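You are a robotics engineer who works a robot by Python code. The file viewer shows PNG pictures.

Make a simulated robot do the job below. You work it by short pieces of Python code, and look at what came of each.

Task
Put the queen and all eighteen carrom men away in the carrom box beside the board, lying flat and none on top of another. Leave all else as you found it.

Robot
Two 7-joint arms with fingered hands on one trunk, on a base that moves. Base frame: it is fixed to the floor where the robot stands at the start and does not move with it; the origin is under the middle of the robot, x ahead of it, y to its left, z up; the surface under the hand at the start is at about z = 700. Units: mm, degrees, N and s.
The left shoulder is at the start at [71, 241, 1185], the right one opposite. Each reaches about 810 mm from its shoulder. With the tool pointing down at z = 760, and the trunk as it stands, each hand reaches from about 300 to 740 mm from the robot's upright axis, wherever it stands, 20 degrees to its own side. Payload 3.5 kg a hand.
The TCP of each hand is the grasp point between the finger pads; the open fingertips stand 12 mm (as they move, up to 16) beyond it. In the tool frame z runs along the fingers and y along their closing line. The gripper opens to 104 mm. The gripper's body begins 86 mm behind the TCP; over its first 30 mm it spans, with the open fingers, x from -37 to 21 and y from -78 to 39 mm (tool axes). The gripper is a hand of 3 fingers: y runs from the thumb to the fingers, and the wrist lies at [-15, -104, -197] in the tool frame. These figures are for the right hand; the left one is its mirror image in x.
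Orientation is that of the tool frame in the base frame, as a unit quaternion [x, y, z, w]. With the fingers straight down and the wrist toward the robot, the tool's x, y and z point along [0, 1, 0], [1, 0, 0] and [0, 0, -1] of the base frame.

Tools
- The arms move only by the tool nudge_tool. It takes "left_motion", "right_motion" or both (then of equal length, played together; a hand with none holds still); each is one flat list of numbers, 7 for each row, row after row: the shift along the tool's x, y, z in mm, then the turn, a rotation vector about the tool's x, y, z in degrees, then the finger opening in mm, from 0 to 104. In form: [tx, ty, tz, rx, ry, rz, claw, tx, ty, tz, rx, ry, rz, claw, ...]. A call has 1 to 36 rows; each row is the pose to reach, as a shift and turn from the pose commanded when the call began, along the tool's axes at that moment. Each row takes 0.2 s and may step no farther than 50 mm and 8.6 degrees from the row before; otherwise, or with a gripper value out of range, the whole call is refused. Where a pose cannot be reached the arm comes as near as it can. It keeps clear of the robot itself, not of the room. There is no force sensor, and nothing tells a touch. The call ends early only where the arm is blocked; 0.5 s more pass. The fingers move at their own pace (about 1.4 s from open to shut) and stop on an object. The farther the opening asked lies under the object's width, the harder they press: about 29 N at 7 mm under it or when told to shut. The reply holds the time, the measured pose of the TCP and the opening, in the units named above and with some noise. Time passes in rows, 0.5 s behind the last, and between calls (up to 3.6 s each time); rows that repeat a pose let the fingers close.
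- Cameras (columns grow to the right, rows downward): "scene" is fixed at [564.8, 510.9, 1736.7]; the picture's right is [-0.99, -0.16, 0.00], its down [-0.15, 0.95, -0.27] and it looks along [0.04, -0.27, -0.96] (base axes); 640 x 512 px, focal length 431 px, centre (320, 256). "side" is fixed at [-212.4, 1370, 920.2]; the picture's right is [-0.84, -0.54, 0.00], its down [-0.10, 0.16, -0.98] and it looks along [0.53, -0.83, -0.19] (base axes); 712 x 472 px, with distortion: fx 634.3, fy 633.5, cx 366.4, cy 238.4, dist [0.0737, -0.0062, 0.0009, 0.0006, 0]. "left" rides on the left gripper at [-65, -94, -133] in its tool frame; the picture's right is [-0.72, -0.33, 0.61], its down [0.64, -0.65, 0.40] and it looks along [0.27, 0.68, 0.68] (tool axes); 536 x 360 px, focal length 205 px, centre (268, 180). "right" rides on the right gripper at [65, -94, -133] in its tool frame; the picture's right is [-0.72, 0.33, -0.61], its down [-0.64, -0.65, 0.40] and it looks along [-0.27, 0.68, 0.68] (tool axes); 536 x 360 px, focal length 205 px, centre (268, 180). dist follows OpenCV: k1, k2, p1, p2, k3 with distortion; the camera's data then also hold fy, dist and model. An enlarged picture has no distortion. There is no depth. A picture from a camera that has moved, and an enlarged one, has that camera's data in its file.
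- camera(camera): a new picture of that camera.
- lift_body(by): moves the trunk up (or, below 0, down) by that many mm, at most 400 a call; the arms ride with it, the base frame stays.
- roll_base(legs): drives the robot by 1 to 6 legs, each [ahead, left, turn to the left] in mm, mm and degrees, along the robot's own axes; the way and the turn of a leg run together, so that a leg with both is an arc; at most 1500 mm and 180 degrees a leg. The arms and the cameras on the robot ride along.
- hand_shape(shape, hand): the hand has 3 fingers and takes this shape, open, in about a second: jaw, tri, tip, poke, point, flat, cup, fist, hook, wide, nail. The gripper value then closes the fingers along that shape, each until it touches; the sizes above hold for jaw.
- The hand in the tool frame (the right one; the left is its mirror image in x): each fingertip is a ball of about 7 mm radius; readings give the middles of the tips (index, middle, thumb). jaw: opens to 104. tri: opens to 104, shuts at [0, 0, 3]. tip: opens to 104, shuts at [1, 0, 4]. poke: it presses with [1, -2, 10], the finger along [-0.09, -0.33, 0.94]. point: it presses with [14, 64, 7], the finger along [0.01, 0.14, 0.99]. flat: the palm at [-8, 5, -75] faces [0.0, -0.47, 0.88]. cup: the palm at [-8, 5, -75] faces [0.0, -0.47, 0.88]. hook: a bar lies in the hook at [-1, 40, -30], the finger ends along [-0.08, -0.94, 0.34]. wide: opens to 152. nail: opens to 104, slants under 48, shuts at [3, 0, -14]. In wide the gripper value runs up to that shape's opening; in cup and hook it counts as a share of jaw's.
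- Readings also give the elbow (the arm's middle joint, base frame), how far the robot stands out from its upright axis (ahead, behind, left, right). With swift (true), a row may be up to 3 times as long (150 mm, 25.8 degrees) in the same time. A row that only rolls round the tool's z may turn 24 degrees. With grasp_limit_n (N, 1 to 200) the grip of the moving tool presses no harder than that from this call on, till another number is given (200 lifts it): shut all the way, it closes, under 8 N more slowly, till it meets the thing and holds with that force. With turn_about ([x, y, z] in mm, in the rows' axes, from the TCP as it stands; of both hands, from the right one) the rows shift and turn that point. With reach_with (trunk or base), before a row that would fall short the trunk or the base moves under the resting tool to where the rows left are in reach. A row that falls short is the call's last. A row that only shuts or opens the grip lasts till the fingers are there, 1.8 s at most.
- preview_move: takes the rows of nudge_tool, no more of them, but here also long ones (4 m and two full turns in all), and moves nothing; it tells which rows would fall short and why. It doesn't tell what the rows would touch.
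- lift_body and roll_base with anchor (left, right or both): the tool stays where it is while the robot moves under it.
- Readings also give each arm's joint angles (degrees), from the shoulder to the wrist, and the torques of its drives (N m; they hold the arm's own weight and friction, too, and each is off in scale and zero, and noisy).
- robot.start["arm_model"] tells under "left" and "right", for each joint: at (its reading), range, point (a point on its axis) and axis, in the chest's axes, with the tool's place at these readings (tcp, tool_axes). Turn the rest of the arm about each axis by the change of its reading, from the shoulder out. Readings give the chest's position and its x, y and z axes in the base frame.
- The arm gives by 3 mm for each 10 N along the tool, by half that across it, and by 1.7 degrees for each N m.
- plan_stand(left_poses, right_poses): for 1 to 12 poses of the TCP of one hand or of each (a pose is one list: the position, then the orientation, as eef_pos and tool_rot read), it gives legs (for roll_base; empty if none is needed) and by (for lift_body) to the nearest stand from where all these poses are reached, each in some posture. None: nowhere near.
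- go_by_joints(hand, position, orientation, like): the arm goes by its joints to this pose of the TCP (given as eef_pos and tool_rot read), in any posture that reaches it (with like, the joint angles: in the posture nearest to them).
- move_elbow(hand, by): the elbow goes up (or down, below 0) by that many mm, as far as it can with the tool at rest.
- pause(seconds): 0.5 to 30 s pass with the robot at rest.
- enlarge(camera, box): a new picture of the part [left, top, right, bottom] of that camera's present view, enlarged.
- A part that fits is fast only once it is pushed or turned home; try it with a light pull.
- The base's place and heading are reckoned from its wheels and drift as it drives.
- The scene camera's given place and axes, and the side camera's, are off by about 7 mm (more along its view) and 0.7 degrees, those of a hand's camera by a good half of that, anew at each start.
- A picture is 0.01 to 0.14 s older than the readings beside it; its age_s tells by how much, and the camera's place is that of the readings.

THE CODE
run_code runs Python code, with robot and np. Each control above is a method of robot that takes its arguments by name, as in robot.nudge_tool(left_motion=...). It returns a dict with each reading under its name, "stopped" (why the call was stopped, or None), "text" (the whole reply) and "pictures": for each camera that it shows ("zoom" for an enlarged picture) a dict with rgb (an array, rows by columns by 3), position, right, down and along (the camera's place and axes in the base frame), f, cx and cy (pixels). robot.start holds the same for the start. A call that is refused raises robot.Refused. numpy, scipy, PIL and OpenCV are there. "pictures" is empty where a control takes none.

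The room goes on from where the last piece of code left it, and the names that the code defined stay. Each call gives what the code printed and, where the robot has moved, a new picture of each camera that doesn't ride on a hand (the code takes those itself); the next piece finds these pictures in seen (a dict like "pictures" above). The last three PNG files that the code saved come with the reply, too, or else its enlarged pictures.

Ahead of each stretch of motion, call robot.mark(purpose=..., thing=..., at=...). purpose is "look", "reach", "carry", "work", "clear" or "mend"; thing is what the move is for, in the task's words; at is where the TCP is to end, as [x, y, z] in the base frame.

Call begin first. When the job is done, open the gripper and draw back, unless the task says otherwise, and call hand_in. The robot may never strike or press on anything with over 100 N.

Request:
begin()

```text
The code runs in /workdir/runs/start0.
time: 0.0
left_eef_pos: [402.4, 194.0, 916.5]
left_tool_rot: [0.707, 0.707, 0.0, 0.0]
left_opening: 104.0
left_shape: jaw
left_fingertips: [[-6.1, 58.1, 3.2], [11.1, 59.3, 3.6], [-0.6, -58.8, 2.1]]
left_joint angles: [17.9, 14.6, -15.4, 142.8, 5.9, -112.5, 22.7]
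left_joint torques: [6.59, 1.34, 2.18, 3.29, -0.24, 0.53, 0.01]
left_elbow: [149.2, 309.3, 901.7]
right_eef_pos: [551.2, -136.5, 923.4]
right_tool_rot: [0.707, 0.707, 0.0, 0.0]
right_opening: 103.5
right_shape: jaw
right_fingertips: [[5.5, 57.8, 3.2], [-11.8, 59.3, 4.1], [0.0, -59.4, 2.0]]
right_joint angles: [62.6, 31.2, -57.2, 107.0, 31.3, -89.8, 57.0]
right_joint torques: [12.46, -0.21, 5.64, 2.19, -0.56, 0.38, 0.11]
right_elbow: [299.1, -373.3, 1040.8]
trunk travel left (down, up): [-282.0, 472.0]
robot x, y, heading: [2.1, -0.5, -0.3]
stands out: [627.0, 240.0, 371.0, 448.0]
chest position: [50.6, -0.0, 1189.1]
chest axes: [[0.9899, 0.0, -0.142], [0.0, 1.0, 0.0], [0.142, 0.0, 0.9899]]
at 0 s; pictures: scene, side
```

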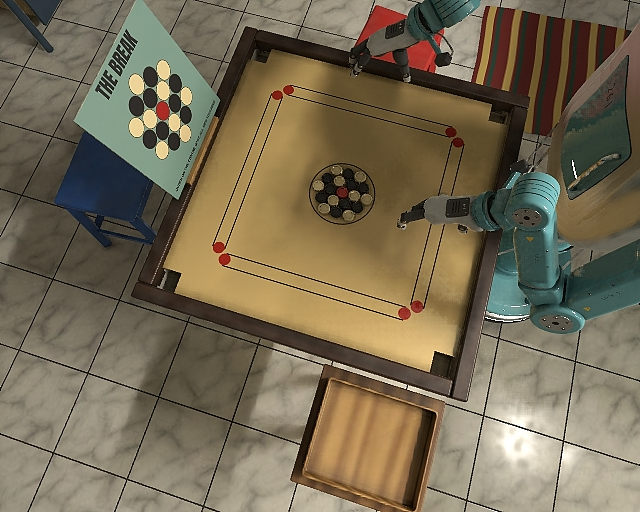

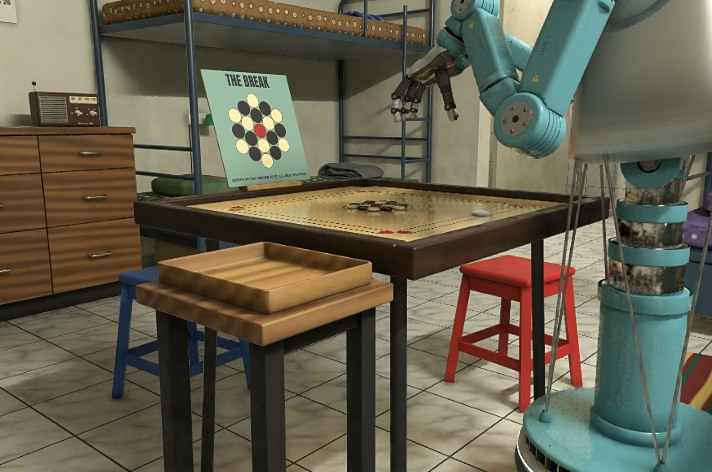

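```python
from PIL import Image
import json
s=robot.start
print(s.keys())
for k,v in s['pictures'].items():
    print(k,{a:b for a,b in v.items() if a!='rgb'})
print(s['arm_model'])
def save(p,name):
    Image.fromarray(np.asarray(p['rgb']).astype(np.uint8)).save(name)
def info(p): return {a:b for a,b in p.items() if a!='rgb'}
r=robot.enlarge(camera='scene',box=[295,155,390,231]); z1=r['pictures']['zoom']; print(info(z1), z1['rgb'].shape); save(z1,'z1.png')
r=robot.enlarge(camera='side',box=[330,170,510,240]); z2=r['pictures']['zoom']; print(info(z2), z2['rgb'].shape); save(z2,'z2.png')
r=robot.enlarge(camera='scene',box=[270,350,472,512]); z3=r['pictures']['zoom']; print(info(z3)); save(z3,'z3.png')
```

```text
dict_keys(['stopped', 'text', 'time', 'left_eef_pos', 'left_tool_rot', 'left_opening', 'left_shape', 'left_fingertips', 'left_joint angles', 'left_joint torques', 'left_elbow', 'right_eef_pos', 'right_tool_rot', 'right_opening', 'right_shape', 'right_fingertips', 'right_joint angles', 'right_joint torques', 'right_elbow', 'trunk travel left (down, up)', 'robot x, y, heading', 'stands out', 'chest position', 'chest axes', 'pictures', 'arm_model'])
scene {'position': array([ 564.8,  510.9, 1736.7]), 'right': array([-0.9876, -0.1567,  0.    ]), 'down': array([-0.1508,  0.9505, -0.2718]), 'along': array([ 0.0426, -0.2684, -0.9624]), 'f': 430.9, 'cx': 320.0, 'cy': 256.0, 'age_s': 0.02}
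right {'position': array([ 455.6,  -72.5, 1054. ]), 'right': array([ 0.326 , -0.7186,  0.6143]), 'down': array([-0.6531, -0.641 , -0.4032]), 'along': array([ 0.6835, -0.2698, -0.6782]), 'f': 205.2, 'cx': 268.0, 'cy': 180.0, 'age_s': 0.042}
left {'position': array([ 309.4,  128.6, 1048.9]), 'right': array([-0.3256, -0.7194, -0.6135]), 'down': array([-0.653 ,  0.6403, -0.4043]), 'along': array([ 0.6838,  0.2691, -0.6783]), 'f': 205.2, 'cx': 268.0, 'cy': 180.0, 'age_s': 0.025}
side {'position': array([-212.4, 1370. ,  920.2]), 'right': array([-0.8446, -0.5354,  0.    ]), 'down': array([-0.1009,  0.1592, -0.9821]), 'along': array([ 0.5258, -0.8294, -0.1885]), 'f': 634.3, 'cx': 366.4, 'cy': 238.4, 'fy': 633.5, 'dist': array([ 0.0737, -0.0062,  0.0009,  0.0006,  0.    ]), 'model': 'radial', 'age_s': 0.022}
{'left': {'at': [17.94, 14.64, -15.44, 142.84, 5.89, -112.54, 22.74], 'range': [[-66.0, 170.0], [-23.0, 147.0], [-147.0, 147.0], [2.0, 144.0], [-164.0, 164.0], [-115.0, 115.0], [-172.0, 172.0]], 'point': [[20.0, 173.5, 0.0], [20.0, 240.5, 0.0], [47.0, 263.4, -83.3], [136.8, 309.3, -270.9], [192.8, 276.0, -203.7], [255.1, 208.4, -38.2], [294.1, 208.4, -77.0]], 'axis': [[0.0, -1.0, 0.0], [0.9514, 0.0, 0.3081], [-0.2981, -0.2527, 0.9205], [-0.1783, -0.9326, -0.3138], [-0.329, 0.357, -0.8742], [-0.2725, -0.9223, -0.2741], [-0.709, -0.0001, 0.7052]], 'slides': [False, False, False, False, False, False, False], 'tcp': [386.4, 193.4, -218.6], 'tool_axes': [[-0.0001, 1.0, 0.0001], [0.9899, 0.0001, 0.1418], [0.1418, 0.0001, -0.9899]]}, 'right': {'at': [62.57, 31.19, -57.17, 107.0, 31.3, -89.84, 57.0], 'range': [[-66.0, 170.0], [-23.0, 147.0], [-147.0, 147.0], [2.0, 144.0], [-164.0, 164.0], [-115.0, 115.0], [-172.0, 172.0]], 'point': [[20.0, -173.5, 0.0], [20.0, -240.5, 0.0], [88.7, -287.4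, -35.7], [267.3, -376.1, -110.8], [327.9, -309.5, -85.1], [401.0, -150.7, -12.4], [440.0, -150.7, -51.2]], 'axis': [[0.0, -1.0, 0.0], [-0.4606, 0.0, -0.8876], [0.7593, -0.5179, -0.394], [0.1379, -0.4637, 0.8752], [0.3862, 0.8389, 0.3837], [0.5917, -0.5443, 0.5946], [0.7087, -0.0003, -0.7055]], 'slides': [False, False, False, False, False, False, False], 'tcp': [532.3, -135.7, -192.9], 'tool_axes': [[0.0, 1.0, -0.0005], [0.99, 0.0001, 0.1414], [0.1414, -0.0005, -0.99]]}}
{'position': array([ 564.8,  510.9, 1736.7]), 'right': array([-0.9876, -0.1567,  0.    ]), 'down': array([-0.1508,  0.9505, -0.2718]), 'along': array([ 0.0426, -0.2684, -0.9624]), 'f': 2903.1, 'cx': 168.4, 'cy': 680.4, 'age_s': 0.02} (512, 640, 3)
{'position': array([-212.4, 1370. ,  920.2]), 'right': array([-0.8446, -0.5354,  0.    ]), 'down': array([-0.1009,  0.1592, -0.9821]), 'along': array([ 0.5258, -0.8294, -0.1885]), 'f': 2517.0, 'cx': 144.4, 'cy': 369.9, 'age_s': 0.022} (475, 712, 3)
{'position': array([ 564.8,  510.9, 1736.7]), 'right': array([-0.9876, -0.1567,  0.    ]), 'down': array([-0.1508,  0.9505, -0.2718]), 'along': array([ 0.0426, -0.2684, -0.9624]), 'f': 1361.9, 'cx': 158.8, 'cy': -297.1, 'age_s': 0.02}
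at 0 s; pictures: z1.png, z2.png, z3.png
```

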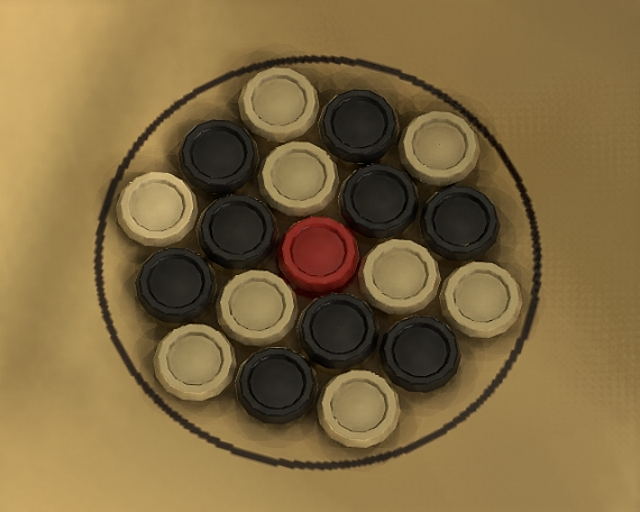

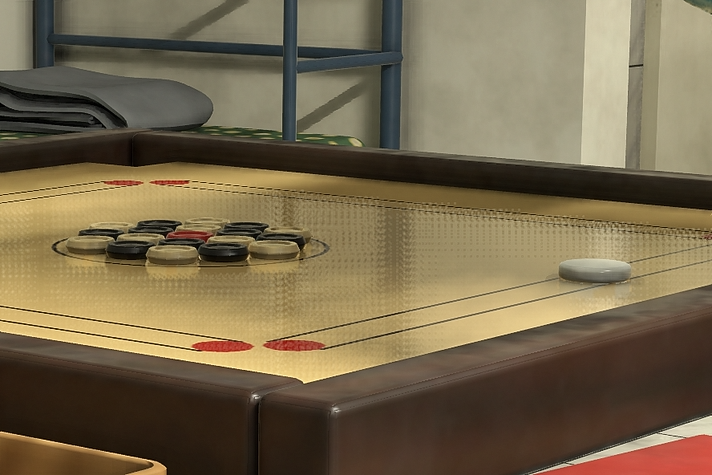

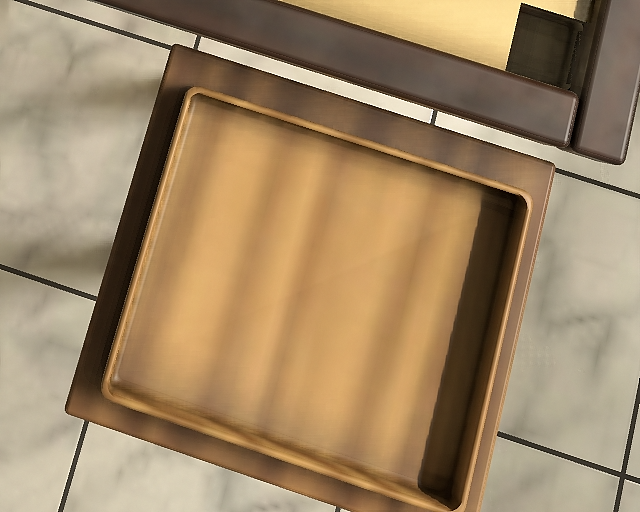

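```python
L0=robot.camera(camera='left')['pictures']['left']; R0=robot.camera(camera='right')['pictures']['right']
def up(p,name,k=2):
    im=Image.fromarray(np.asarray(p['rgb']).astype(np.uint8)); im=im.resize((im.width*k,im.height*k),Image.LANCZOS); im.save(name)
up(L0,'l.png');up(R0,'r.png')
r=robot.enlarge(camera='side',box=[120,200,420,380]); z4=r['pictures']['zoom']; print(info(z4)); save(z4,'z4.png')
print(info(L0),info(R0))
```

```text
{'position': array([-212.4, 1370. ,  920.2]), 'right': array([-0.8446, -0.5354,  0.    ]), 'down': array([-0.1009,  0.1592, -0.9821]), 'along': array([ 0.5258, -0.8294, -0.1885]), 'f': 1518.3, 'cx': 583.8, 'cy': 114.4, 'age_s': 0.022}
{'position': array([ 309.4,  128.6, 1048.9]), 'right': array([-0.3256, -0.7194, -0.6135]), 'down': array([-0.653 ,  0.6403, -0.4043]), 'along': array([ 0.6838,  0.2691, -0.6783]), 'f': 205.2, 'cx': 268.0, 'cy': 180.0, 'age_s': 0.025} {'position': array([ 455.6,  -72.5, 1054. ]), 'right': array([ 0.326 , -0.7186,  0.6143]), 'down': array([-0.6531, -0.641 , -0.4032]), 'along': array([ 0.6835, -0.2698, -0.6782]), 'f': 205.2, 'cx': 268.0, 'cy': 180.0, 'age_s': 0.042}
at 0 s; pictures: l.png, r.png, z4.png
```

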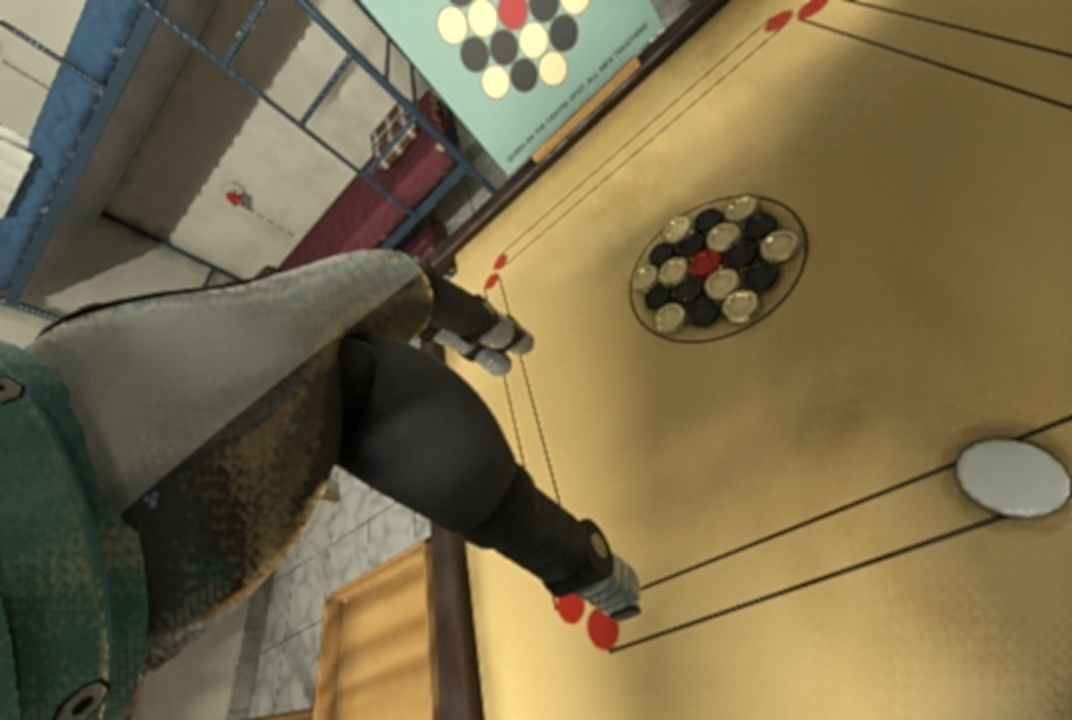

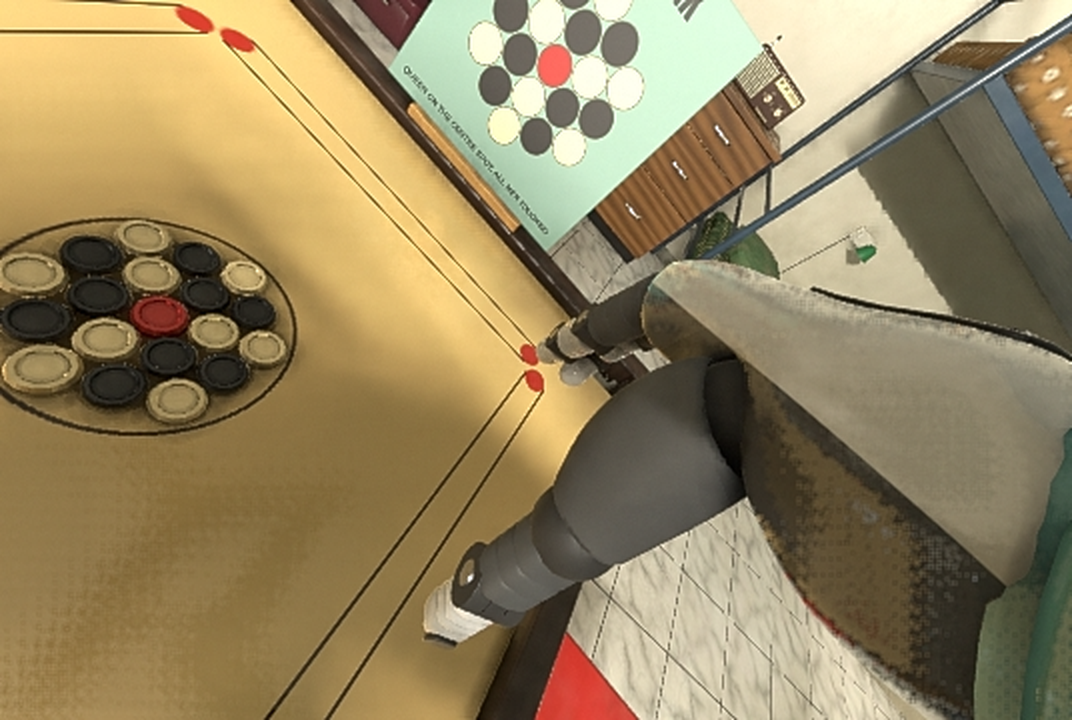

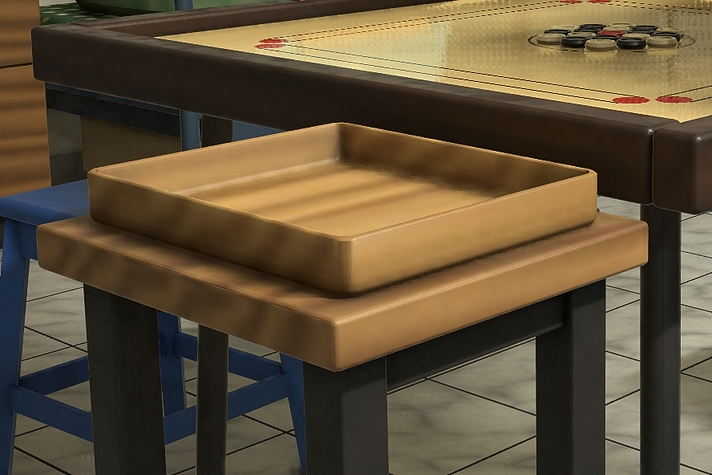

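```python
import cv2
from scipy.spatial.transform import Rotation as Rot
from scipy.optimize import least_squares
def ray(p,u,v):
    x=(u-p['cx'])/p['f']; y=(v-p['cy'])/p.get('fy',p['f'])
    if 'dist' in p and p['dist'] is not None:
        K=np.array([[p['f'],0,p['cx']],[0,p['fy'],p['cy']],[0,0,1]])
        x,y=cv2.undistortPoints(np.array([[[u,v]]],float),K,np.array(p['dist']))[0,0]
    d=np.array(p['along'])+x*np.array(p['right'])+y*np.array(p['down'])
    return np.array(p['position'],float),d/np.linalg.norm(d)
def onz(p,u,v,z):
    o,d=ray(p,u,v); return o+d*(z-o[2])/d[2]
def proj(p,X):
    q=np.asarray(X,float)-p['position']; 
    a=q@p['along']; x=q@p['right']/a; y=q@p['down']/a
    if 'dist' in p and p['dist'] is not None:
        k1,k2,p1,p2,k3=p['dist']; r2=x*x+y*y; g=1+k1*r2+k2*r2*r2
        x,y=x*g+2*p1*x*y+p2*(r2+2*x*x), y*g+p1*(r2+2*y*y)+2*p2*x*y
    return np.stack([p['cx']+p['f']*x,p['cy']+p.get('fy',p['f'])*y],-1)
def tri(rays):
    A=np.zeros((3,3));b=np.zeros(3)
    for o,d in rays:
        M=np.eye(3)-np.outer(d,d);A+=M;b+=M@o
    X=np.linalg.solve(A,b)
    return X,[round(float(np.linalg.norm(np.cross(X-o,d))),1) for o,d in rays]
np.set_printoptions(precision=1,suppress=True,linewidth=150)
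S0=s['pictures']['scene'];D0=s['pictures']['side']
print('queen',tri([ray(z1,318,253),ray(z2,189,234),ray(L0,706/2,262/2),ray(R0,159/2,314/2)]))
print('queen LR',tri([ray(L0,706/2,262/2),ray(R0,159/2,314/2)]))
print('queen SD',tri([ray(z1,318,253),ray(z2,189,234)]))
# red spots
def reds(p):
    a=np.asarray(p['rgb']).astype(int)
    m=((a[...,0]>1.9*a[...,1])&(a[...,0]>80)).astype(np.uint8)
    n,l,st,c=cv2.connectedComponentsWithStats(m)
    return [(c[i].round(1),st[i,4]) for i in range(1,n) if st[i,4]>8]
for p in (S0,L0,R0,z2): print(reds(p))
print('box corners')
print(tri([ray(z3,190,88),ray(z4,338,123)]))
print(tri([ray(z3,530,196),ray(z4,597,171)]))
print(tri([ray(z3,103,394),ray(z4,88,172)]))
print(tri([ray(z3,462,515),ray(z4,346,239)]))
print('stool');print(tri([ray(z3,555,164),ray(z4,648,222)]));print(tri([ray(z3,66,411),ray(z4,38,226)]))
```

```text
queen (array([585. ,  55.8, 715.7]), [7.2, 6.0, 4.2, 2.1])
queen LR (array([583.8,  56.8, 721.7]), [1.4, 1.4])
queen SD (array([584.7,  51.4, 711.1]), [5.5, 5.5])
[(array([379.6,  21.1]), np.int32(705)), (array([480.1,  46.3]), np.int32(175)), (array([502.2,  49.1]), np.int32(731)), (array([489.6,  56.3]), np.int32(69)), (array([438.4,  37. ]), np.int32(75)), (array([421.7,  56.5]), np.int32(696)), (array([386.8,  57.2]), np.int32(109)), (array([288.1,  89.3]), np.int32(78)), (array([276.8,  94.7]), np.int32(79)), (array([162.2, 110.3]), np.int32(194)), (array([342.1, 192.3]), np.int32(66)), (array([218.3, 247. ]), np.int32(105)), (array([224., 259.]), np.int32(102)), (array([416.5, 306.3]), np.int32(112)), (array([404., 313.]), np.int32(118))]
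[(array([256.2,   5.6]), np.int32(136)), (array([405.5,   3.6]), np.int32(66)), (array([388.7,  10.1]), np.int32(57)), (array([116.5,  98.5]), np.int32(19)), (array([351.9, 130.9]), np.int32(125)), (array([249.7, 130.4]), np.int32(18)), (array([245.6, 140.1]), np.int32(18)), (array([284.8, 303.1]), np.int32(156)), (array([300.9, 314.6]), np.int32(220))]
[(array([96.9,  9.4]), np.int32(137)), (array([205.8,   5.5]), np.int32(37)), (array([118.2,  19.8]), np.int32(112)), (array([276.9,  32.5]), np.int32(235)), (array([ 79.1, 156.9]), np.int32(394)), (array([264.1, 177.1]), np.int32(61)), (array([266.9, 189.8]), np.int32(76)), (array([415.8, 312.6]), np.int32(13)), (array([289.1, 344.6]), np.int32(1174))]
[(array([123.2, 182.5]), np.int32(118)), (array([169.6, 182.1]), np.int32(108)), (array([189.8, 234.7]), np.int32(198)), (array([222.5, 345.8]), np.int32(524)), (array([293.3, 345. ]), np.int32(480)), (array([651.5, 460.5]), np.int32(3786))]
box corners
(array([546.3, 511.4, 696.7]), [5.6, 5.6])
(array([293.8, 546. , 698. ]), [5.1, 5.1])
(array([574.5, 723.5, 695.7]), [5.4, 5.4])
(array([322.2, 758.4, 697.1]), [5.9, 5.9])
stool
(array([268.4, 521.9, 662.1]), [5.7, 5.7])
(array([599.1, 745.9, 660.7]), [5.6, 5.6])
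at 0 s; pictures: none, as the robot has not moved
```

```python
def zoom(cam,box,name=None):
    p=robot.enlarge(camera=cam,box=[int(round(b)) for b in box])['pictures']['zoom']
    if name: save(p,name)
    return p
zl=zoom('left',[305,90,415,180],'zl.png'); zr=zoom('right',[0,102,160,222],'zr.png')
zs=zoom('side',[335,190,420,222],'zs.png')
print(info(zl),info(zr),info(zs))
```

```text
{'position': array([ 309.4,  128.6, 1048.9]), 'right': array([-0.3, -0.7, -0.6]), 'down': array([-0.7,  0.6, -0.4]), 'along': array([ 0.7,  0.3, -0.7]), 'f': 820.7, 'cx': -100.0, 'cy': 360.0, 'age_s': 0.025} {'position': array([ 455.6,  -72.5, 1054. ]), 'right': array([ 0.3, -0.7,  0.6]), 'down': array([-0.7, -0.6, -0.4]), 'along': array([ 0.7, -0.3, -0.7]), 'f': 615.6, 'cx': 804.0, 'cy': 234.0, 'age_s': 0.042} {'position': array([-212.4, 1370. ,  920.2]), 'right': array([-0.8, -0.5,  0. ]), 'down': array([-0.1,  0.2, -1. ]), 'along': array([ 0.5, -0.8, -0.2]), 'f': 5317.7, 'cx': 263.1, 'cy': 508.9, 'age_s': 0.022}
at 0 s; pictures: zl.png, zr.png, zs.png
```

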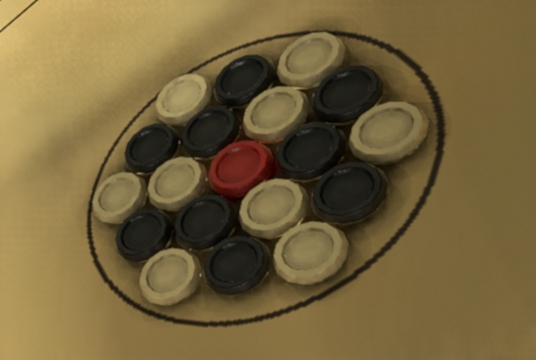

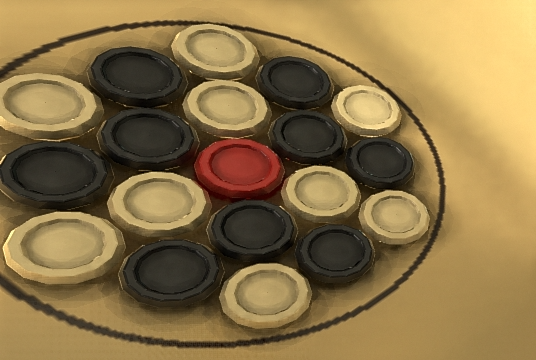

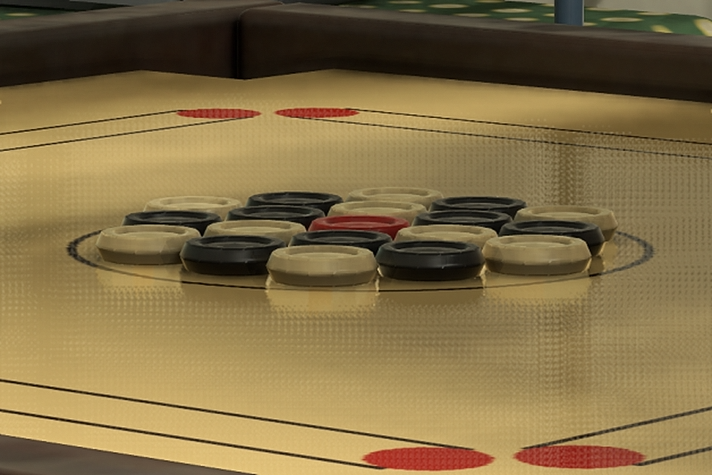

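```python
spots0=[onz(S0,u,v,710) for u,v in [(288.1,89.3),(276.8,94.7),(218.3,247),(224,259),(404,313),(416.5,306.3),(457.5,142.5),(450.5,131.5)]]
full={'scene':S0,'side':D0,'left':L0,'right':R0}
obs=[]  # (cam, pic, name, u, v)
tiles=[]
for cam,P in full.items():
    H,W=P['rgb'].shape[:2]
    for k in range(0,8,2):
        c=(spots0[k]+spots0[k+1])/2
        if (c-P['position'])@P['along']<50: continue
        u,v=proj(P,c)
        if not(0<u<W and 0<v<H): continue
        w=W/6/2;h=H/6/2
        u=np.clip(u,w,W-w);v=np.clip(v,h,H-h)
        p=zoom(cam,[u-w,v-h,u+w,v+h])
        a=np.asarray(p['rgb']).astype(float)
        m=((a[...,0]>1.6*a[...,1])&(a[...,0]>70)).astype(np.uint8)
        m=cv2.morphologyEx(m,cv2.MORPH_CLOSE,np.ones((3,3)))
        n,l,st,cc=cv2.connectedComponentsWithStats(m)
        im=np.ascontiguousarray(p['rgb']).copy()
        for i in range(1,n):
            if st[i,4]>100:
                X=onz(p,cc[i,0]+.5,cc[i,1]+.5,710)
                print(cam,k,(cc[i]+.5).round(1),st[i,4],X)
                cv2.circle(im,(int(cc[i,0]),int(cc[i,1])),3,(0,255,0),-1)
                obs.append([cam,{a:b for a,b in p.items() if a!='rgb'},k,cc[i,0]+.5,cc[i,1]+.5])
        cv2.putText(im,f'{cam} {k}',(10,30),0,1,(255,255,255),2)
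        tiles.append(cv2.resize(im,(400,280)))
while len(tiles)%4: tiles.append(np.zeros_like(tiles[0]))
Image.fromarray(np.vstack([np.hstack(tiles[i:i+4]) for i in range(0,len(tiles),4)])).save('t.png')
print(np.array(spots0))
f1=zoom('scene',[385,175,490,259],'f1.png'); f2=zoom('side',[375,50,494,129],'f2.png')
```

```text
scene 0 [355.8 243.9] 2842 [ 771.8 -235.1  710. ]
scene 0 [289.1 274.6] 2863 [ 799.4 -213.8  710. ]
scene 2 [307.1 223.5] 3872 [862.4 242.4 710. ]
scene 2 [341.3 293.9] 3955 [841.7 270.  710. ]
scene 4 [358.6 239.2] 4399 [361.  312.8 710. ]
scene 4 [283.9 280. ] 4446 [388.9 333.8 710. ]
scene 6 [302.3 228.1] 3125 [ 315.9 -172.8  710. ]
scene 6 [344.3 288.9] 3193 [ 294.9 -144.8  710. ]
side 0 [302.3 254.1] 342 [ 770.2 -151.2  710. ]
side 0 [372.5 253.5] 357 [ 743.2 -171.2  710. ]
side 0 [404.2 333.2] 677 [584.7  59.9 710. ]
side 2 [331.5 257.4] 1239 [824.8 299.5 710. ]
side 4 [196.3  16.7] 340 [ 743.8 -172.6  710. ]
side 4 [126.2  17.3] 331 [ 770.7 -152.4  710. ]
side 4 [228.2  96.2] 667 [584.9  58.9 710. ]
side 4 [275.8 264.1] 1252 [374.4 376.5 710. ]
side 4 [383.5 262.6] 1223 [347.6 356.4 710. ]
side 6 [325.8 251.2] 268 [ 303.8 -111.1  710. ]
left 0 [275.5  25.8] 3152 [ 776.  -218.6  710. ]
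left 0 [177.6  63.1] 3121 [ 803.1 -199.8  710. ]
left 2 [ 44.3 108.1] 1999 [1119.8  378.4  710. ]
left 2 [278.4 151.2] 1275 [865.  243.4 710. ]
left 2 [252.3 207.4] 1310 [844.8 270.4 710. ]
left 4 [196.  110.5] 5917 [399.7 335.6 710. ]
left 4 [290.6 175.1] 8854 [374.6 315.  710. ]
right 0 [230.3 117.3] 2547 [ 801.2 -198.5  710. ]
right 0 [246.4 193.8] 2930 [ 774.8 -219.8  710. ]
right 2 [181.3  58. ] 5281 [840.  273.6 710. ]
right 2 [307.7 120.1] 4528 [860.5 246.6 710. ]
[[ 773.3 -237.1  710. ]
 [ 801.1 -215.   710. ]
 [ 864.   241.3  710. ]
 [ 843.3  269.3  710. ]
 [ 390.1  332.8  710. ]
 [ 362.2  312.1  710. ]
 [ 296.5 -144.6  710. ]
 [ 317.5 -175.   710. ]]
at 0 s; pictures: t.png, f1.png, f2.png
```

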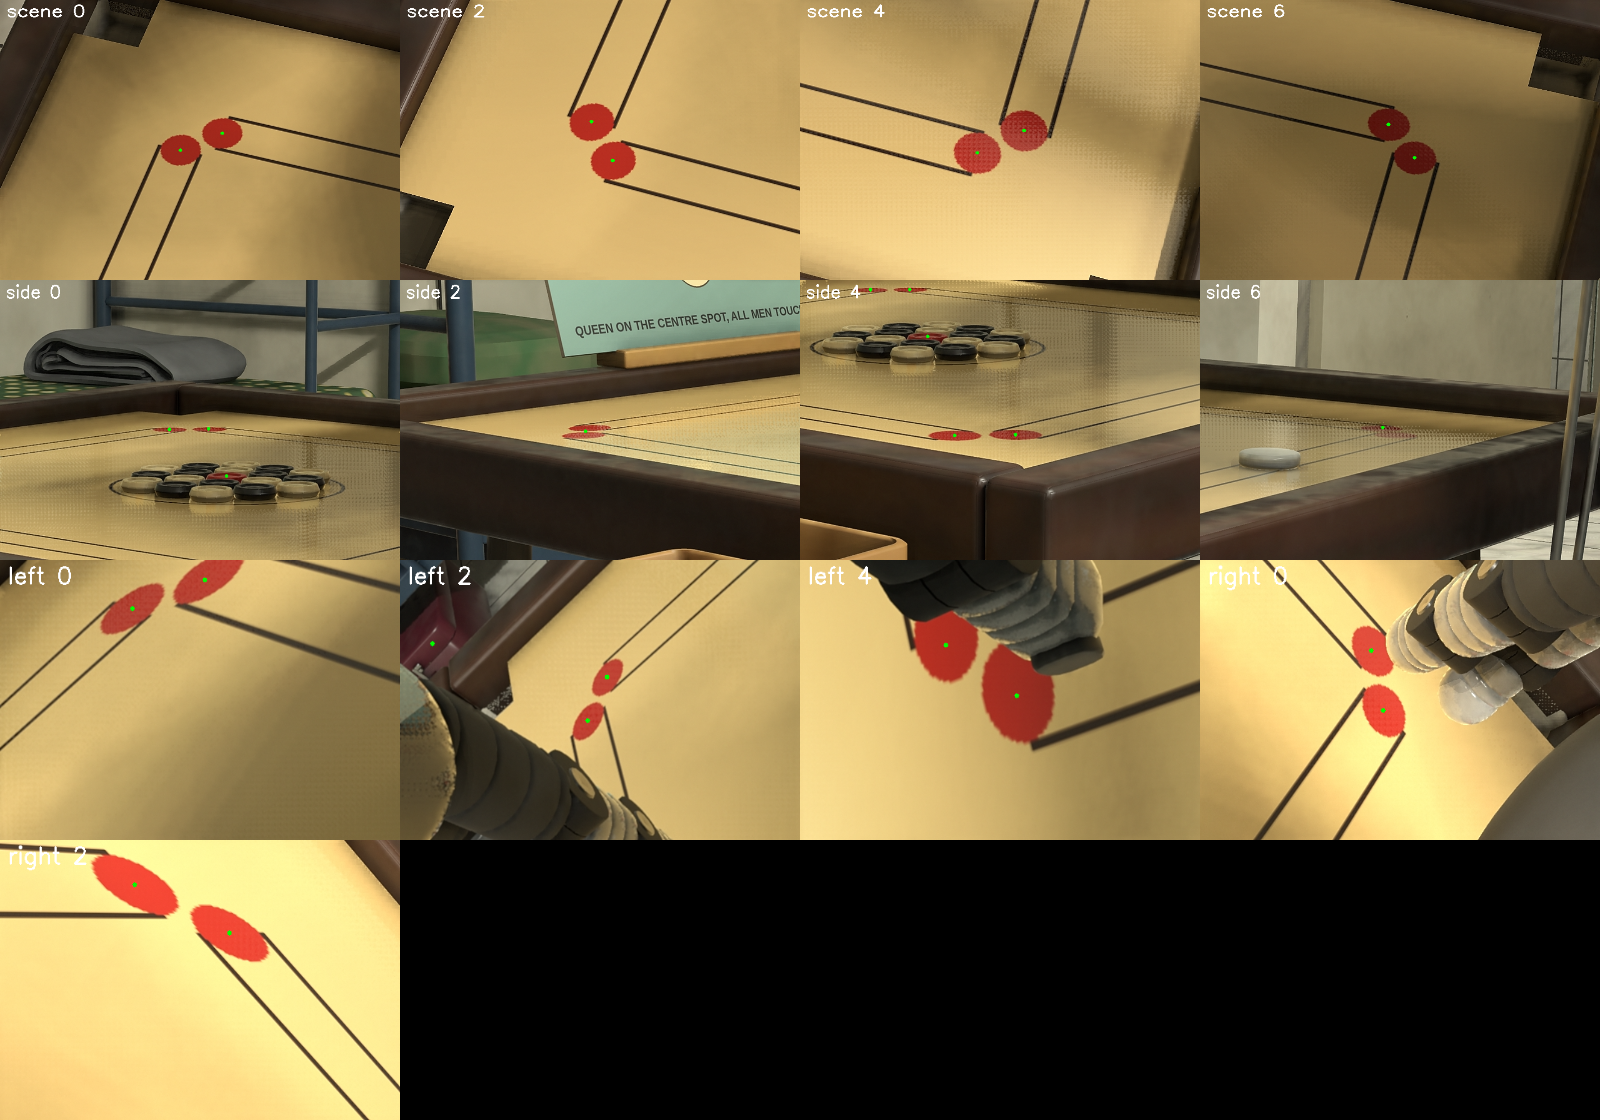

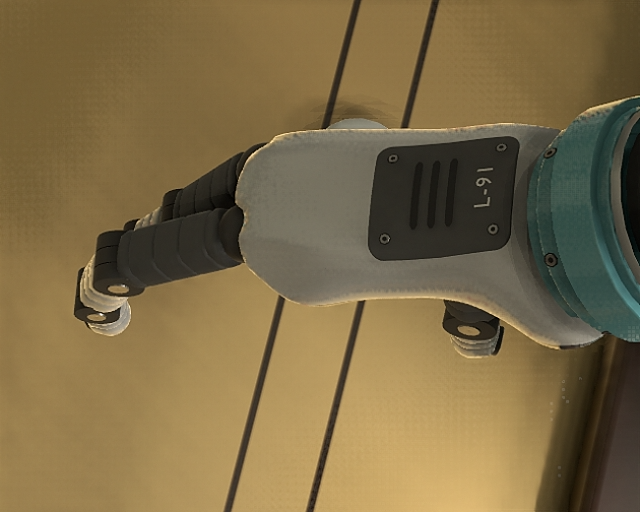

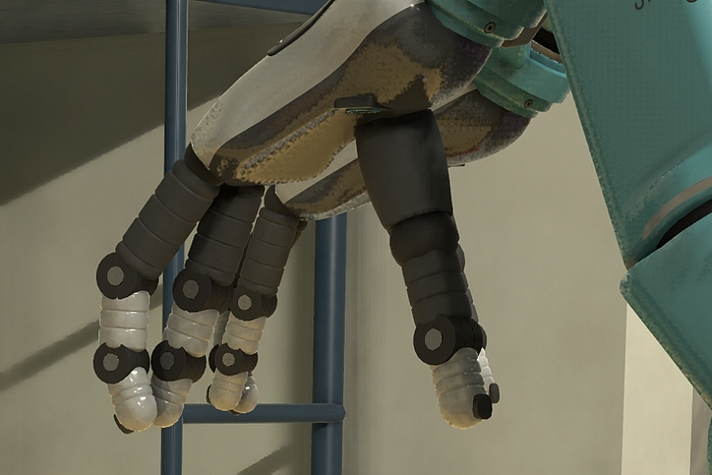

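```python
def tips_world(r,h='left'):
    R=Rot.from_quat(r[h+'_tool_rot']).as_matrix(); return np.array(r[h+'_eef_pos'])+np.array(r[h+'_fingertips'])@R.T
TL=tips_world(s,'left');TR=tips_world(s,'right');print(TL,TR)
def zoom_at(cam,P,X,k=6):
    H,W=P['rgb'].shape[:2];u,v=proj(P,X);w=W/k/2;h=H/k/2
    u=np.clip(u,w,W-w);v=np.clip(v,h,H-h)
    return zoom(cam,[u-w,v-h,u+w,v+h])
def draw_balls(p,Xs,rad=7,col=(0,255,0)):
    im=np.ascontiguousarray(p['rgb']).copy()
    for X in Xs:
        u,v=proj(p,X); r=rad*p['f']/((X-p['position'])@p['along'])
        cv2.circle(im,(int(u*16),int(v*16)),int(abs(r)*16),col,1,cv2.LINE_AA,4)
    return im
ims=[];zz=[]
for cam,P,X,T in [('left',L0,TL[0],TL),('left',L0,TL[2],TL),('right',R0,TR[0],TR),('right',R0,TR[2],TR)]:
    p=zoom_at(cam,P,X);zz.append(p);ims.append(draw_balls(p,T)[:360,:536])
    print(cam,p['rgb'].shape,proj(p,T).round(0).tolist())
Image.fromarray(np.vstack([np.hstack(ims[:2]),np.hstack(ims[2:])])).save('t.png')
f3=zoom('scene',[330,20,435,104])
Image.fromarray(np.hstack([draw_balls(f1,TL),draw_balls(f3,TR)])).save('t2.png')
Image.fromarray(draw_balls(f2,np.vstack([TL,TR]))).save('t3.png')
print(proj(f1,TL),proj(f3,TR),proj(f2,np.vstack([TL,TR])))
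```

```text
[[460.5 187.9 913.3]
 [461.7 205.1 912.9]
 [343.6 193.4 914.4]] [[ 609.  -131.   920.2]
 [ 610.5 -148.3  919.3]
 [ 491.8 -136.5  921.4]]
left (360, 536, 3) [[268.0, 182.0], [199.0, 242.0], [550.0, 902.0]]
left (360, 536, 3) [[-14.0, -538.0], [-83.0, -478.0], [268.0, 182.0]]
right (360, 536, 3) [[268.0, 177.0], [337.0, 238.0], [-10.0, 889.0]]
right (360, 536, 3) [[544.0, -531.0], [613.0, -470.0], [266.0, 181.0]]
[[ 65.1 291.1]
 [ 55.6 339.2]
 [416.2 357.6]] [[ 94.8 358.1]
 [ 97.2 319.6]
 [416.2 386.1]] [[133.1 417. ]
 [105.5 418.4]
 [430.5 414.7]
 [198.6 397. ]
 [214.3 399. ]
 [447.4 394.1]]
at 0 s; pictures: t.png, t2.png, t3.png
```

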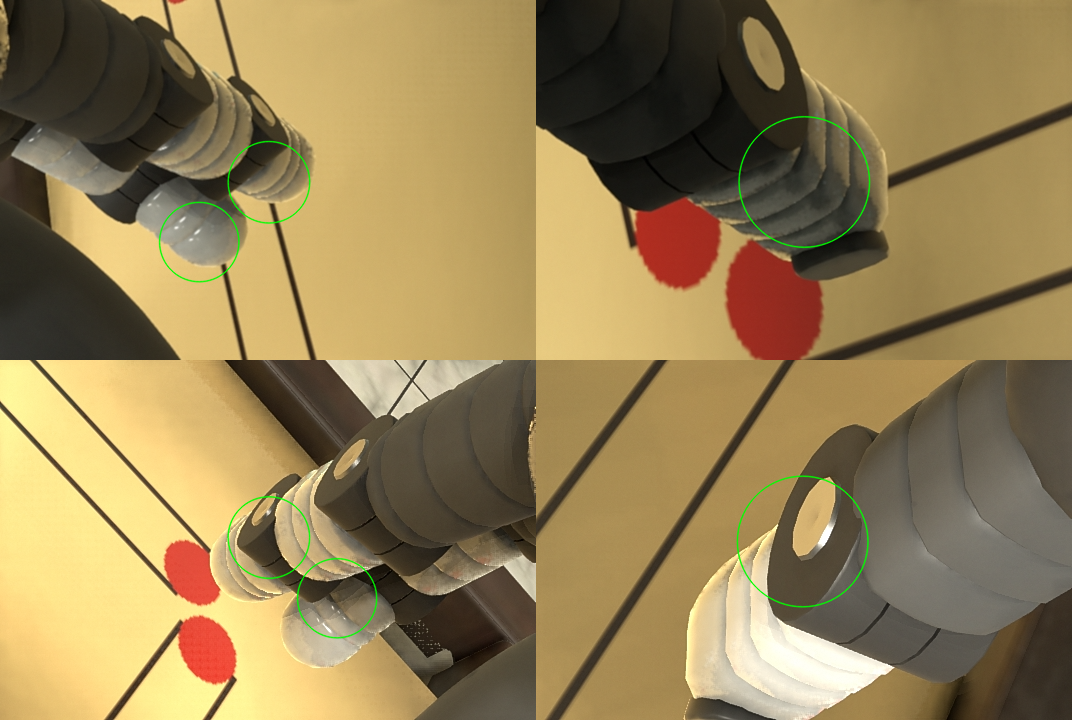

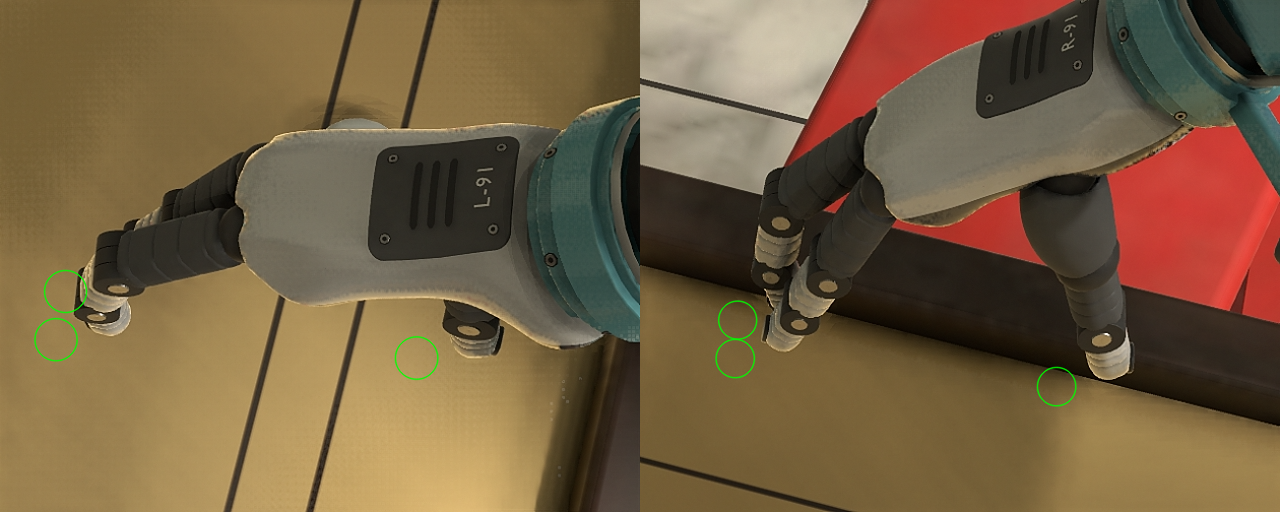

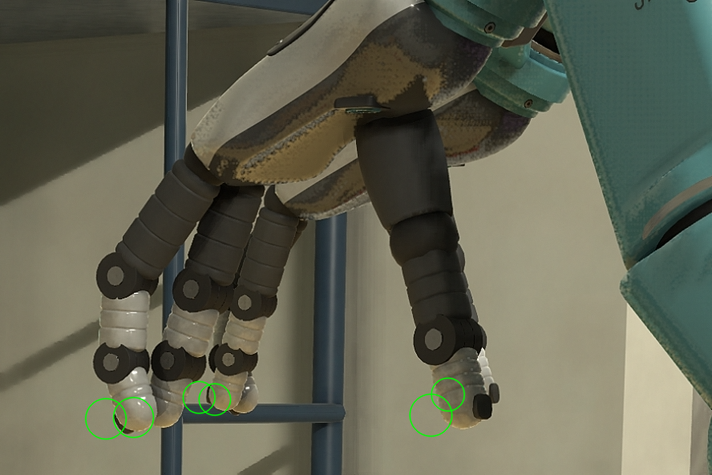

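```python
def meta(p): return {a:b for a,b in p.items() if a!='rgb'}
OB=[] # cam,pic,key,u,v,sigma
sel={0:0,1:1,2:2,3:3,4:5,5:4,6:7,7:6, 8:1,9:0,15:4,16:5,19:1,21:2,22:3,26:0,27:3,28:2}
for i,k in sel.items():
    c,p,_,u,v=obs[i]; OB.append((c,p,('spot',k),u,v,1.0))
OB.append(('left',obs[24][1],('spot',5),290.6,174,4))
OB.append(('right',obs[25][1],('spot',1),232,117,3))
# men: dish-rim centres
for key,a,b,c,d in [('q',(318,253),(240,165),(240,166),(359,220)),('w1',(359,406),(170,273),(214,47),(323,252)),('w2',(481,297),(311,249),(51,101),(537,241)),('w3',(195,360),(119,195),(367,107),(149,231)),('w4',(157,206),(183,96),(395,213),(192,202)),('w5',(279,100),(312,55),(266,291),(396,192)),('w6',(440,145),(389,127),(63,243),(566,213))]:
    OB+= [('scene',meta(z1),('man',key),*a,1.5),('left',meta(zl),('man',key),*b,1.5),('right',meta(zr),('man',key),*c,1.5),('side',meta(zs),('man',key),*d,2)]
for key,a,b in [(0,(190,88),(338,123)),(1,(530,196),(597,171)),(2,(103,394),(88,172)),(3,(462,515),(346,239))]:
    OB+=[('scene',meta(z3),('box',key),*a,3),('side',meta(z4),('box',key),*b,4)]
KN={('L',i):TL[i] for i in range(3)};KN.update({('R',i):TR[i] for i in range(3)})
OB+=[('scene',meta(f1),('L',1),110,315,3),('scene',meta(f1),('L',2),473,336,4),('scene',meta(f3),('R',0),143,333,3),('scene',meta(f3),('R',2),469,360,3),
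('side',meta(f2),('L',1),135,409,3),('side',meta(f2),('L',0),163,407,3),('side',meta(f2),('L',2),460,407,3),('side',meta(f2),('R',0),225,396,3),('side',meta(f2),('R',1),242,397,3),
('left',meta(zz[0]),('L',1),201,226,4),('left',meta(zz[0]),('L',0),272,162,4),('right',meta(zz[2]),('R',0),250,201,4),('right',meta(zz[2]),('R',1),322,268,4)]
CAMS=['scene','side','left','right']
def corr(p,c):
    q=dict(p); B=np.array([p['right'],p['down'],p['along']],float).T
    U,_,Vt=np.linalg.svd(B);B=U@Vt
    q['position']=np.array(p['position'],float)+B@c[:3]
    B2=B@Rot.from_rotvec(np.radians(c[3:6])).as_matrix()
    q['right'],q['down'],q['along']=B2.T
    return q
def run_ba(OB,KN,verbose=True):
    keys=sorted({o[2] for o in OB if o[2] not in KN},key=str); kn=sorted(KN,key=str)
    zs_={'spot':0,'man':1,'box':2}; z0=[705,713,697]
    x0=[0]*24+z0
    for k in keys:
        o=[o for o in OB if o[2]==k][0]; x0+=list(onz(o[1],o[3],o[4],z0[zs_[k[0]]])[:2])
    for k in kn: x0+=list(KN[k])
    def unpack(x):
        C={c:x[6*i:6*i+6] for i,c in enumerate(CAMS)}; P={}
        for i,k in enumerate(keys): P[k]=np.array([x[27+2*i],x[28+2*i],x[24+zs_[k[0]]]])
        b=27+2*len(keys)
        for i,k in enumerate(kn): P[k]=x[b+3*i:b+3*i+3]
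        return C,P
    def res(x):
        C,P=unpack(x);r=[]
        for c,p,k,u,v,sg in OB: r+=list((proj(corr(p,C[c]),P[k])-[u,v])/sg)
        for c in CAMS:
            a,b=(6,0.6) if c in('scene','side') else (4,0.5)
            r+=list(C[c][:3]/a)+list(C[c][3:]/b)
        for k in kn: r+=list((P[k]-KN[k])/0.8)
        return np.array(r)
    sol=least_squares(res,np.array(x0,float),loss='soft_l1',f_scale=2)
    C,P=unpack(sol.x)
    if verbose:
        r=res(sol.x)
        for i,o in enumerate(OB):
            if np.hypot(*r[2*i:2*i+2])>2: print('res',o[0],o[2],r[2*i:2*i+2]*o[5])
        for c in CAMS: print(c,np.round(C[c],2).tolist())
        for k in keys: print(k,P[k])
        cov=np.linalg.inv(sol.jac.T@sol.jac); print('sd',np.sqrt(np.diag(cov))[24:31].round(2).tolist())
    return C,P
CC,PP=run_ba(OB,KN)
```

```text
res right ('man', 'q') [-1. -3.]
res scene ('man', 'w1') [-2.1 -2.4]
res right ('man', 'w1') [-166.    53.2]
res scene ('man', 'w2') [2.2 3.1]
res right ('man', 'w2') [  6.  139.9]
res scene ('man', 'w3') [-1.1 -4.3]
res left ('man', 'w3') [ 0.3 -3.5]
res right ('man', 'w3') [-147.8  -58.8]
res right ('man', 'w4') [ -25.6 -105.9]
res right ('man', 'w5') [127.7 -76.5]
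res scene ('man', 'w6') [1.  3.1]
res right ('man', 'w6') [198.8  47.4]
scene [-5.58, 0.64, 1.61, -0.44, -0.7, -0.11]
side [-1.55, 2.4, 3.24, 0.03, -0.34, -0.07]
left [-0.63, 3.07, 2.91, 0.06, -0.26, -0.24]
right [2.56, -3.66, 7.81, 0.08, 0.21, 0.12]
('box', 0) [558.  518.3 694.4]
('box', 1) [305.  552.3 694.4]
('box', 2) [585.5 730.4 694.4]
('box', 3) [332.3 764.3 694.4]
('man', 'q') [598.1  59.  707.9]
('man', 'w1') [574.7 118.  707.9]
('man', 'w2') [533.4  69.  707.9]
('man', 'w3') [638.4 108.6 707.9]
('man', 'w4') [662.7  49.1 707.9]
('man', 'w5') [621.7  -1.  707.9]
('man', 'w6') [557.9   9.  707.9]
('spot', 0) [ 792.3 -225.9  700.1]
('spot', 1) [ 820.  -204.2  700.1]
('spot', 2) [882.  252.4 700.1]
('spot', 3) [860.9 280.1 700.1]
('spot', 4) [404.6 342.7 700.1]
('spot', 5) [377.  321.7 700.1]
('spot', 6) [ 314.1 -135.3  700.1]
('spot', 7) [ 335.2 -163.1  700.1]
sd [1.0, 0.96, 1.84, 2.34, 2.39, 2.27, 2.52]
at 0 s; pictures: none, as the robot has not moved
```

```python
fix={'w1':(51,101),'w2':(63,243),'w3':(214,47),'w4':(367,107),'w5':(395,213),'w6':(266,291)}
OB=[(o[0],o[1],o[2],*fix[o[2][1]],o[5]) if o[0]=='right' and o[2][0]=='man' and o[2][1] in fix else o for o in OB]
CC,PP=run_ba(OB,KN)
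def C(cam,p): return corr(p,CC[cam])
def rectify(p,cx,cy,half,z,ppm=4):
    # image: columns = -y (right), rows = -x (down); top view seen from the robot
    n=int(2*half*ppm); g=(np.arange(n)+.5)/ppm-half
    X=np.stack([cx-g[:,None]+0*g[None,:], cy-g[None,:]+0*g[:,None], np.full((n,n),float(z))],-1)
    uv=proj(p,X)-0.5
    return cv2.remap(np.asarray(p['rgb']).astype(np.uint8),uv[...,0].astype(np.float32),uv[...,1].astype(np.float32),cv2.INTER_CUBIC)
ims=[rectify(C(c,p),598,59,100,708,3) for c,p in [('scene',z1),('left',zl),('right',zr)]]
Image.fromarray(np.hstack(ims)).save('t.png')
print('striker',onz(C('left',L0),1013/2,475/2,708))
```

```text
res right ('man', 'w1') [-2.8  1.1]
scene [-6.52, 0.77, 1.66, -0.43, -0.64, -0.13]
side [-1.65, 3.14, 1.55, 0.03, -0.32, -0.19]
left [-0.66, 2.68, 2.53, -0.01, -0.22, -0.24]
right [2.47, -4.38, 7.24, -0.09, 0.19, 0.14]
('box', 0) [557.7 518.4 693.5]
('box', 1) [304.5 552.3 693.5]
('box', 2) [585.3 730.6 693.5]
('box', 3) [331.9 764.6 693.5]
('man', 'q') [597.8  59.  707.6]
('man', 'w1') [573.9 117.9 707.6]
('man', 'w2') [533.5  67.6 707.6]
('man', 'w3') [637.2 110.2 707.6]
('man', 'w4') [661.9  50.1 707.6]
('man', 'w5') [622.2  -1.3 707.6]
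('man', 'w6') [558.    7.7 707.6]
('spot', 0) [ 792.  -226.2  699.6]
('spot', 1) [ 819.8 -204.5  699.6]
('spot', 2) [881.8 252.2 699.6]
('spot', 3) [860.8 279.9 699.6]
('spot', 4) [404.3 342.6 699.6]
('spot', 5) [376.6 321.5 699.6]
('spot', 6) [ 313.6 -135.8  699.6]
('spot', 7) [ 334.7 -163.7  699.6]
sd [0.95, 0.9, 1.79, 2.33, 2.36, 2.26, 2.47]
striker [338.7  44.2 708. ]
at 0 s; pictures: t.png
```

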